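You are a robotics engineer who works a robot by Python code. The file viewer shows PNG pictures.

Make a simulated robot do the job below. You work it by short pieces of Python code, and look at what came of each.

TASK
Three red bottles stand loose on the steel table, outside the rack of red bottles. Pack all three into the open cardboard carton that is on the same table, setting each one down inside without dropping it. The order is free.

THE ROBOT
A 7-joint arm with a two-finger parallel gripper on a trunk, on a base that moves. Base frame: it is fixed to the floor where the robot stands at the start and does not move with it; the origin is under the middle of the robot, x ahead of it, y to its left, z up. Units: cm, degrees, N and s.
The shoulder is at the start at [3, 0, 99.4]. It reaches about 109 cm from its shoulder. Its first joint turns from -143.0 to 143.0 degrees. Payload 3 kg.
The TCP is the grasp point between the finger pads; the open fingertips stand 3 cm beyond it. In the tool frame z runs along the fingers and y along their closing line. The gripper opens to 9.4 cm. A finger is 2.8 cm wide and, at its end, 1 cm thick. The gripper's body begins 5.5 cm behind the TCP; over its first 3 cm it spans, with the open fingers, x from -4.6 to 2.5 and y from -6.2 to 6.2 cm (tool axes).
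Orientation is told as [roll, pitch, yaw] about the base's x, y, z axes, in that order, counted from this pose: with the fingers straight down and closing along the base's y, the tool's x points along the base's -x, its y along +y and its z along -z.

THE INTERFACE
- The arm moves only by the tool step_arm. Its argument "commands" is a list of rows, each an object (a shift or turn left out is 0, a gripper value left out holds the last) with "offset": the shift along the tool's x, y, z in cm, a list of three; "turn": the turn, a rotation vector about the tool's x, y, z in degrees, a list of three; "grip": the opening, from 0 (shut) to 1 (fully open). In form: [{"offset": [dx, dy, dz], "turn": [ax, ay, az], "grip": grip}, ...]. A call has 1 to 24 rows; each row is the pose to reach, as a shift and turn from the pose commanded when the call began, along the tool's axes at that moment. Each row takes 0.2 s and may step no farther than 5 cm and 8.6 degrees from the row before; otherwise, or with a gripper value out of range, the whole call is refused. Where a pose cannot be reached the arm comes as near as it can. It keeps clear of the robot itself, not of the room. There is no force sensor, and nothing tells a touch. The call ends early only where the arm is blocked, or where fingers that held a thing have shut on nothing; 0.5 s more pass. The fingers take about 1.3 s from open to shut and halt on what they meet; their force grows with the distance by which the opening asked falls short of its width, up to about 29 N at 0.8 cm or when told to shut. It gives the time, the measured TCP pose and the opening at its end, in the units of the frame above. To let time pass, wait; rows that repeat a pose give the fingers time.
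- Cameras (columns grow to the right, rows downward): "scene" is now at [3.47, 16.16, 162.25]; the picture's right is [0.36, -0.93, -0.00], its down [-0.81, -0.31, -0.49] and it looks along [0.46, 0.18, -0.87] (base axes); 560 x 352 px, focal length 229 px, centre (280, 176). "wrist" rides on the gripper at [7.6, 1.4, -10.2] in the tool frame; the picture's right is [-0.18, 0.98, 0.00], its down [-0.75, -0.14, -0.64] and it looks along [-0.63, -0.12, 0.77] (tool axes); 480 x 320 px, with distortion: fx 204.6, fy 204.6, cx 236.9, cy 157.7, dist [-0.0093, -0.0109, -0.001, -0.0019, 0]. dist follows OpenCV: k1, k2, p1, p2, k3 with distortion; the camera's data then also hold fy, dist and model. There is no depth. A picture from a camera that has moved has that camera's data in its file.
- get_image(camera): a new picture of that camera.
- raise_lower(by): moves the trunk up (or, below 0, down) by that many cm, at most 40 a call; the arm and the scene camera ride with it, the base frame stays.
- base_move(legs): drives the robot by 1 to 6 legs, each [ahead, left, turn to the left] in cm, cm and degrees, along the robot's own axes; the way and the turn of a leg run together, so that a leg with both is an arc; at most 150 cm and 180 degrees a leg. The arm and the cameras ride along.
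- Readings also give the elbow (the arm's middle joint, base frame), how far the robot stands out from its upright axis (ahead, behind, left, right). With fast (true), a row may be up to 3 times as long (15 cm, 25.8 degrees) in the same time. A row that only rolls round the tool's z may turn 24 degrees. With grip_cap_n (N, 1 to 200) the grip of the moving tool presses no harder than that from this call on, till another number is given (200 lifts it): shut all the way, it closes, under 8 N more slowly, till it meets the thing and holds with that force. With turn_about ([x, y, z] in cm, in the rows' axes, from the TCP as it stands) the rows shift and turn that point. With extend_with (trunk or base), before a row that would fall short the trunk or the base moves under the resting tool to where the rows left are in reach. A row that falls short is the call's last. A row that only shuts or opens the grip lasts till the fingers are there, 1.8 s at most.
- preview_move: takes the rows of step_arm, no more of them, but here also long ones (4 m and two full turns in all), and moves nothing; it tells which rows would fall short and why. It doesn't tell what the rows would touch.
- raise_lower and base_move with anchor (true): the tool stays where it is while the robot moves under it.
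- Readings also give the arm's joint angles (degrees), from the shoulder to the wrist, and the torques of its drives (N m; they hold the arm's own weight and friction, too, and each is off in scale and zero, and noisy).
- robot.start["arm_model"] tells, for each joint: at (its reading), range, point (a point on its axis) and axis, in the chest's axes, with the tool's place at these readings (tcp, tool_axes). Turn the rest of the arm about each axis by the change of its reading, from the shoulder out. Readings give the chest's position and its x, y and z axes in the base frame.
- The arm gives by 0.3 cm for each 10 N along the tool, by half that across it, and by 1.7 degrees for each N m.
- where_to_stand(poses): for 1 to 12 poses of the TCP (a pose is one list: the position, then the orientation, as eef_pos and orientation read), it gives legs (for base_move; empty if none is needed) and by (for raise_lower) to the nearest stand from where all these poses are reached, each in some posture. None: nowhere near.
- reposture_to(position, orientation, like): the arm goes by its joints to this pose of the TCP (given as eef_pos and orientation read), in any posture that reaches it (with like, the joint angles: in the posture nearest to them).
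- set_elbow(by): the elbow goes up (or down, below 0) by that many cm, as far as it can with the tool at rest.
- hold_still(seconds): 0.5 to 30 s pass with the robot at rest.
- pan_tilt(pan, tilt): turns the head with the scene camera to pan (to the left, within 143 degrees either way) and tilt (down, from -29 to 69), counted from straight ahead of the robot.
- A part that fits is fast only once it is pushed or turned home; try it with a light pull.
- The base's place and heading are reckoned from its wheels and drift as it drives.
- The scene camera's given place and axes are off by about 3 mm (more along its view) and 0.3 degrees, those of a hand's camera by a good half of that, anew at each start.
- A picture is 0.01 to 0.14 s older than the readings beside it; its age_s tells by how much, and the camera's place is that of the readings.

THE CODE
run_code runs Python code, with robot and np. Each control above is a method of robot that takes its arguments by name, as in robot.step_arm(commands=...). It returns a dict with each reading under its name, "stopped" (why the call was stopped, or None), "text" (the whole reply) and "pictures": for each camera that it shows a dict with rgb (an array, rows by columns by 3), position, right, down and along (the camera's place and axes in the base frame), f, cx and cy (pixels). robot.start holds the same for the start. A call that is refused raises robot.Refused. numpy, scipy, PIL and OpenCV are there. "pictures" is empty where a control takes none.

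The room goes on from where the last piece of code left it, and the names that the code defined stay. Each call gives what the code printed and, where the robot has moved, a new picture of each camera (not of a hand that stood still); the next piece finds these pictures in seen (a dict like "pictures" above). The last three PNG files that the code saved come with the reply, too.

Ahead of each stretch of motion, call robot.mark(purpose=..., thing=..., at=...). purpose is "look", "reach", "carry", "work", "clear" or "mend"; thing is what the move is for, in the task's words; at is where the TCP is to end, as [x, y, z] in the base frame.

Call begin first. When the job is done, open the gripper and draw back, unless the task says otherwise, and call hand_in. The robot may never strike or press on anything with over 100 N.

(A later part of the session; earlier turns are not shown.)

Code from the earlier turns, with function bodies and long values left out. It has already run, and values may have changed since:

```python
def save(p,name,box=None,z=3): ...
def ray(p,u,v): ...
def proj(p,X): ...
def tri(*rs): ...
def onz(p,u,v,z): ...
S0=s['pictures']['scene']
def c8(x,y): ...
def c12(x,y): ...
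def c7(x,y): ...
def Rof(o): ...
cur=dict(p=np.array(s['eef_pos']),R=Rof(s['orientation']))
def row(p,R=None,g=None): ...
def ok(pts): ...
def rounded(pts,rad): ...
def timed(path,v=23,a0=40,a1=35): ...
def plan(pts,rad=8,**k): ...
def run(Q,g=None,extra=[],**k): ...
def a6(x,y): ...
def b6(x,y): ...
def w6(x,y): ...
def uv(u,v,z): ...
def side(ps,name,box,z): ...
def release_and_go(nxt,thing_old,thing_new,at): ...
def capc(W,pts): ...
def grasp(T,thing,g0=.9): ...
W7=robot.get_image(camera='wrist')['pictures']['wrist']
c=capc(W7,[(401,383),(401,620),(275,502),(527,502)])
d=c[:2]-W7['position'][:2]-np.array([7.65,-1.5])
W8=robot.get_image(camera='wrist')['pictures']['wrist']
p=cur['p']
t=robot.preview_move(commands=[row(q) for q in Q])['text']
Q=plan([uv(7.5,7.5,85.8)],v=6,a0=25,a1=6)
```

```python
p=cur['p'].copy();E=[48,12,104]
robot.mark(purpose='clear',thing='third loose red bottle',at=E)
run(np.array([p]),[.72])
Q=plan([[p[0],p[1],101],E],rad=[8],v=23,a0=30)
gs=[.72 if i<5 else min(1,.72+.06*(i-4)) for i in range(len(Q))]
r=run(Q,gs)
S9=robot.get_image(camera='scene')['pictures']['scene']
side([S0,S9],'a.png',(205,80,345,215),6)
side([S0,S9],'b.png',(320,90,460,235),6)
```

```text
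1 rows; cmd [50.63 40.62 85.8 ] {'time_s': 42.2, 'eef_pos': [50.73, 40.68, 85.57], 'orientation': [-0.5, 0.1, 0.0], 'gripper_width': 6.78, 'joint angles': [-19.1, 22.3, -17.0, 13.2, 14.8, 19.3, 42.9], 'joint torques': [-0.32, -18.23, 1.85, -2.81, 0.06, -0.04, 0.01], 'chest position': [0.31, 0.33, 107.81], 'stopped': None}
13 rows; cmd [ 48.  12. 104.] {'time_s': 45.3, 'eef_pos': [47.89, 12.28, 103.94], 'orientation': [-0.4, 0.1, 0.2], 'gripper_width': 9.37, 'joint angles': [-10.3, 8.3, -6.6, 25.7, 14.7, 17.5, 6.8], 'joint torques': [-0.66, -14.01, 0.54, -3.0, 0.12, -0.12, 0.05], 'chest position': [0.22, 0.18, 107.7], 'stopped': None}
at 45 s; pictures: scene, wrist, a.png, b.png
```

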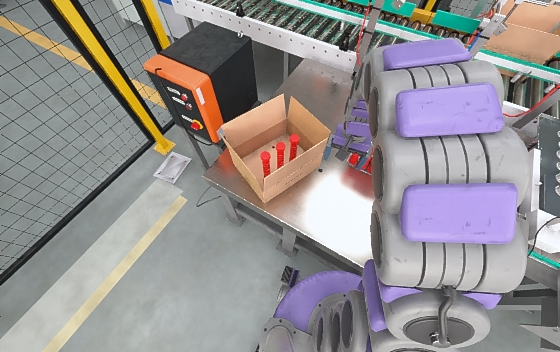

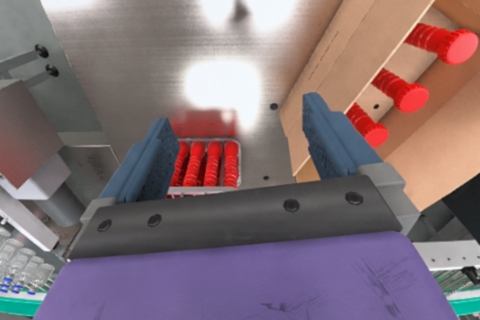

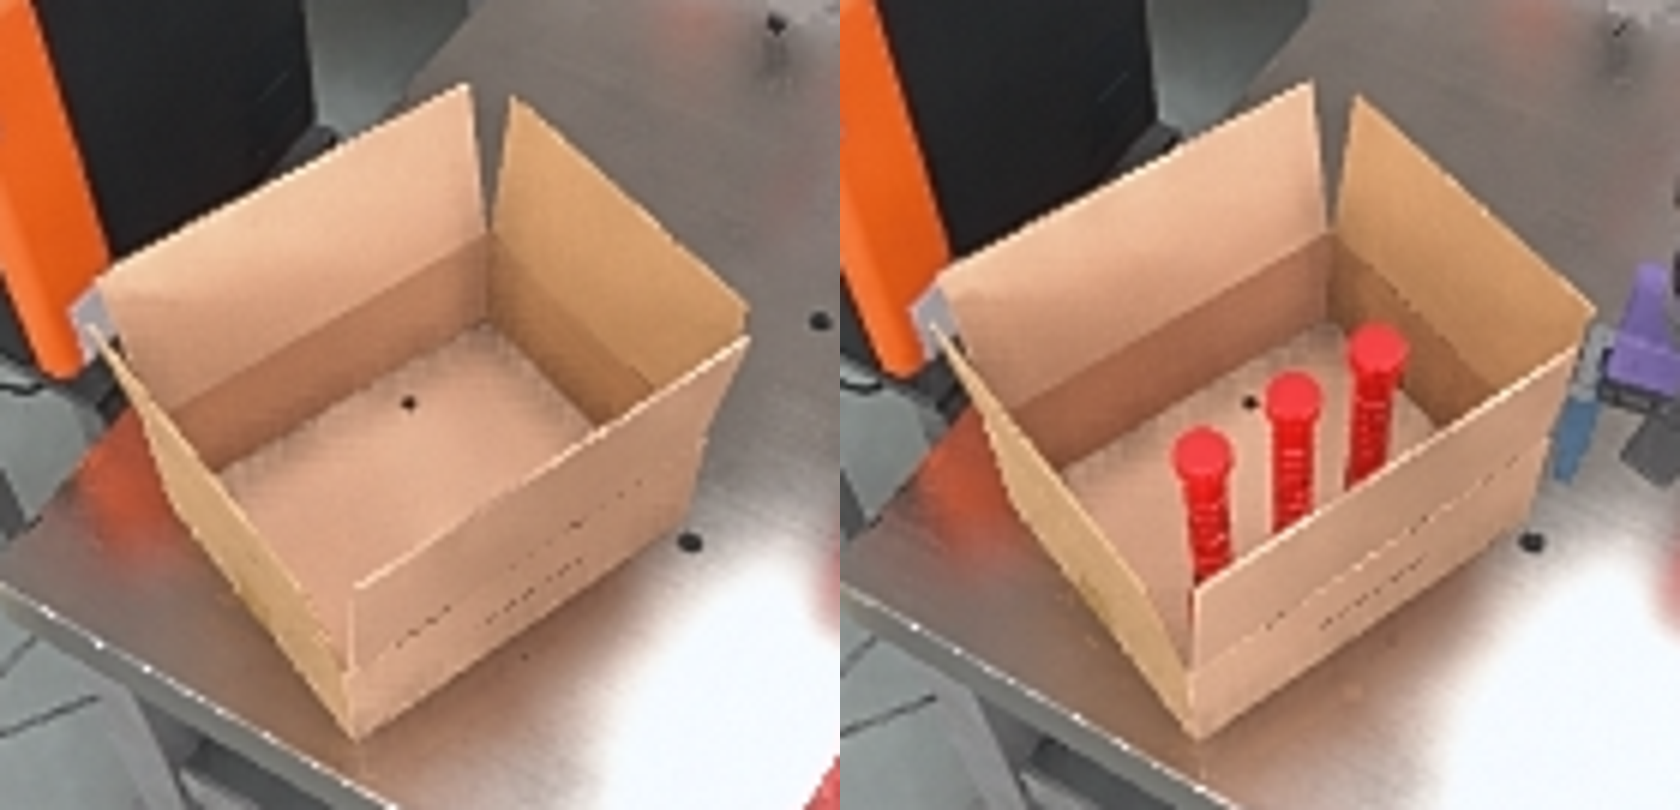

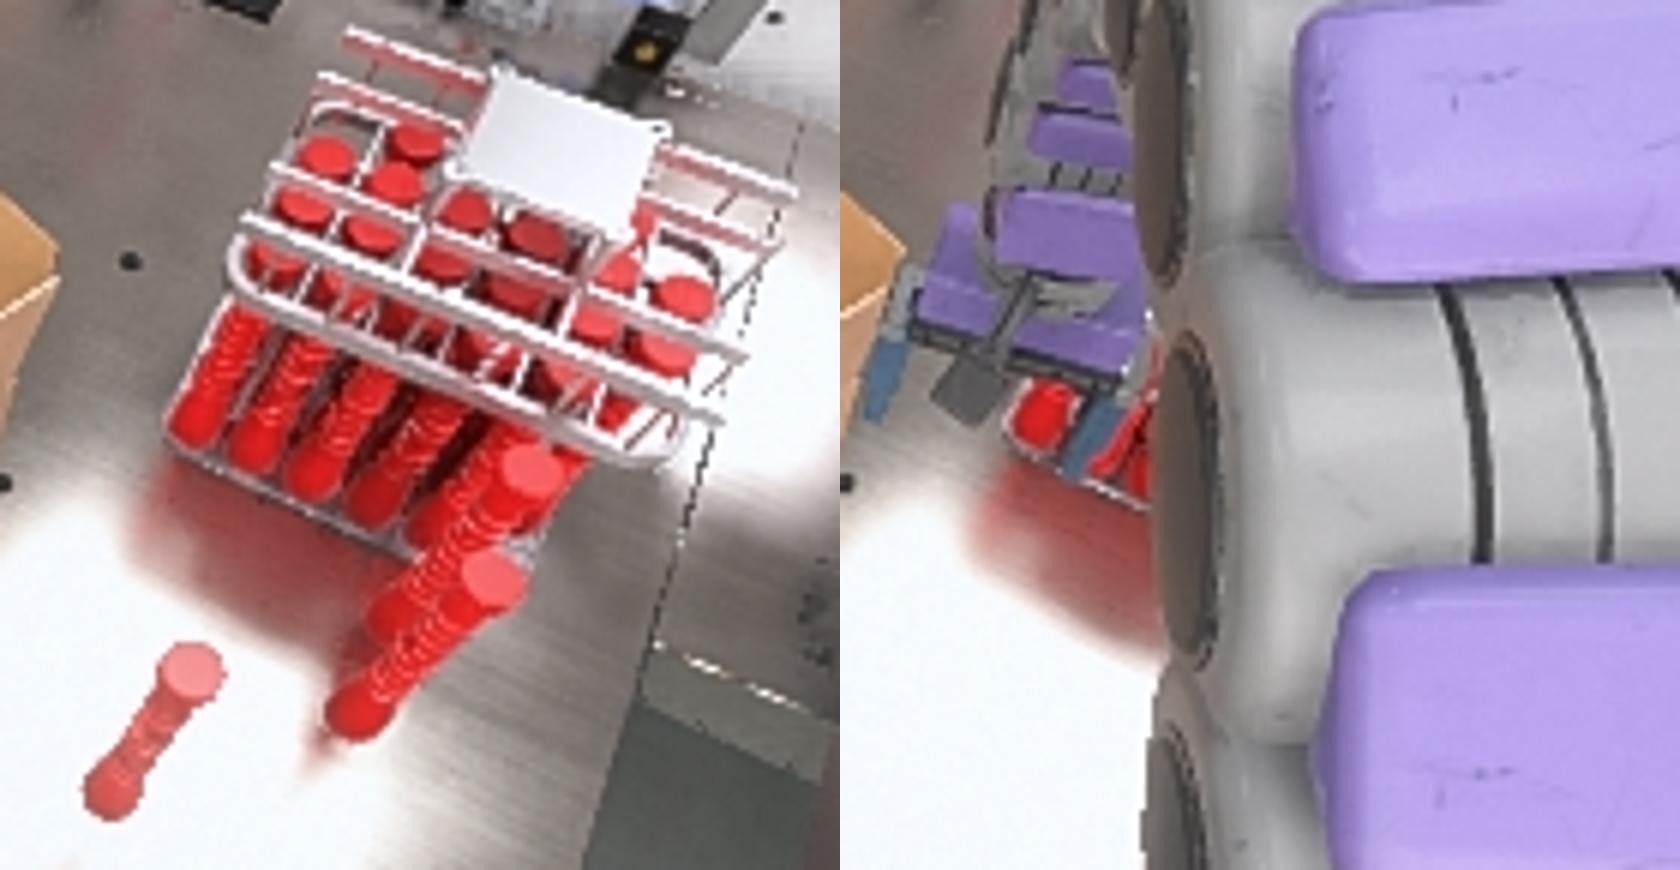

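Request:
hand_in()

```text
Handed in.
```

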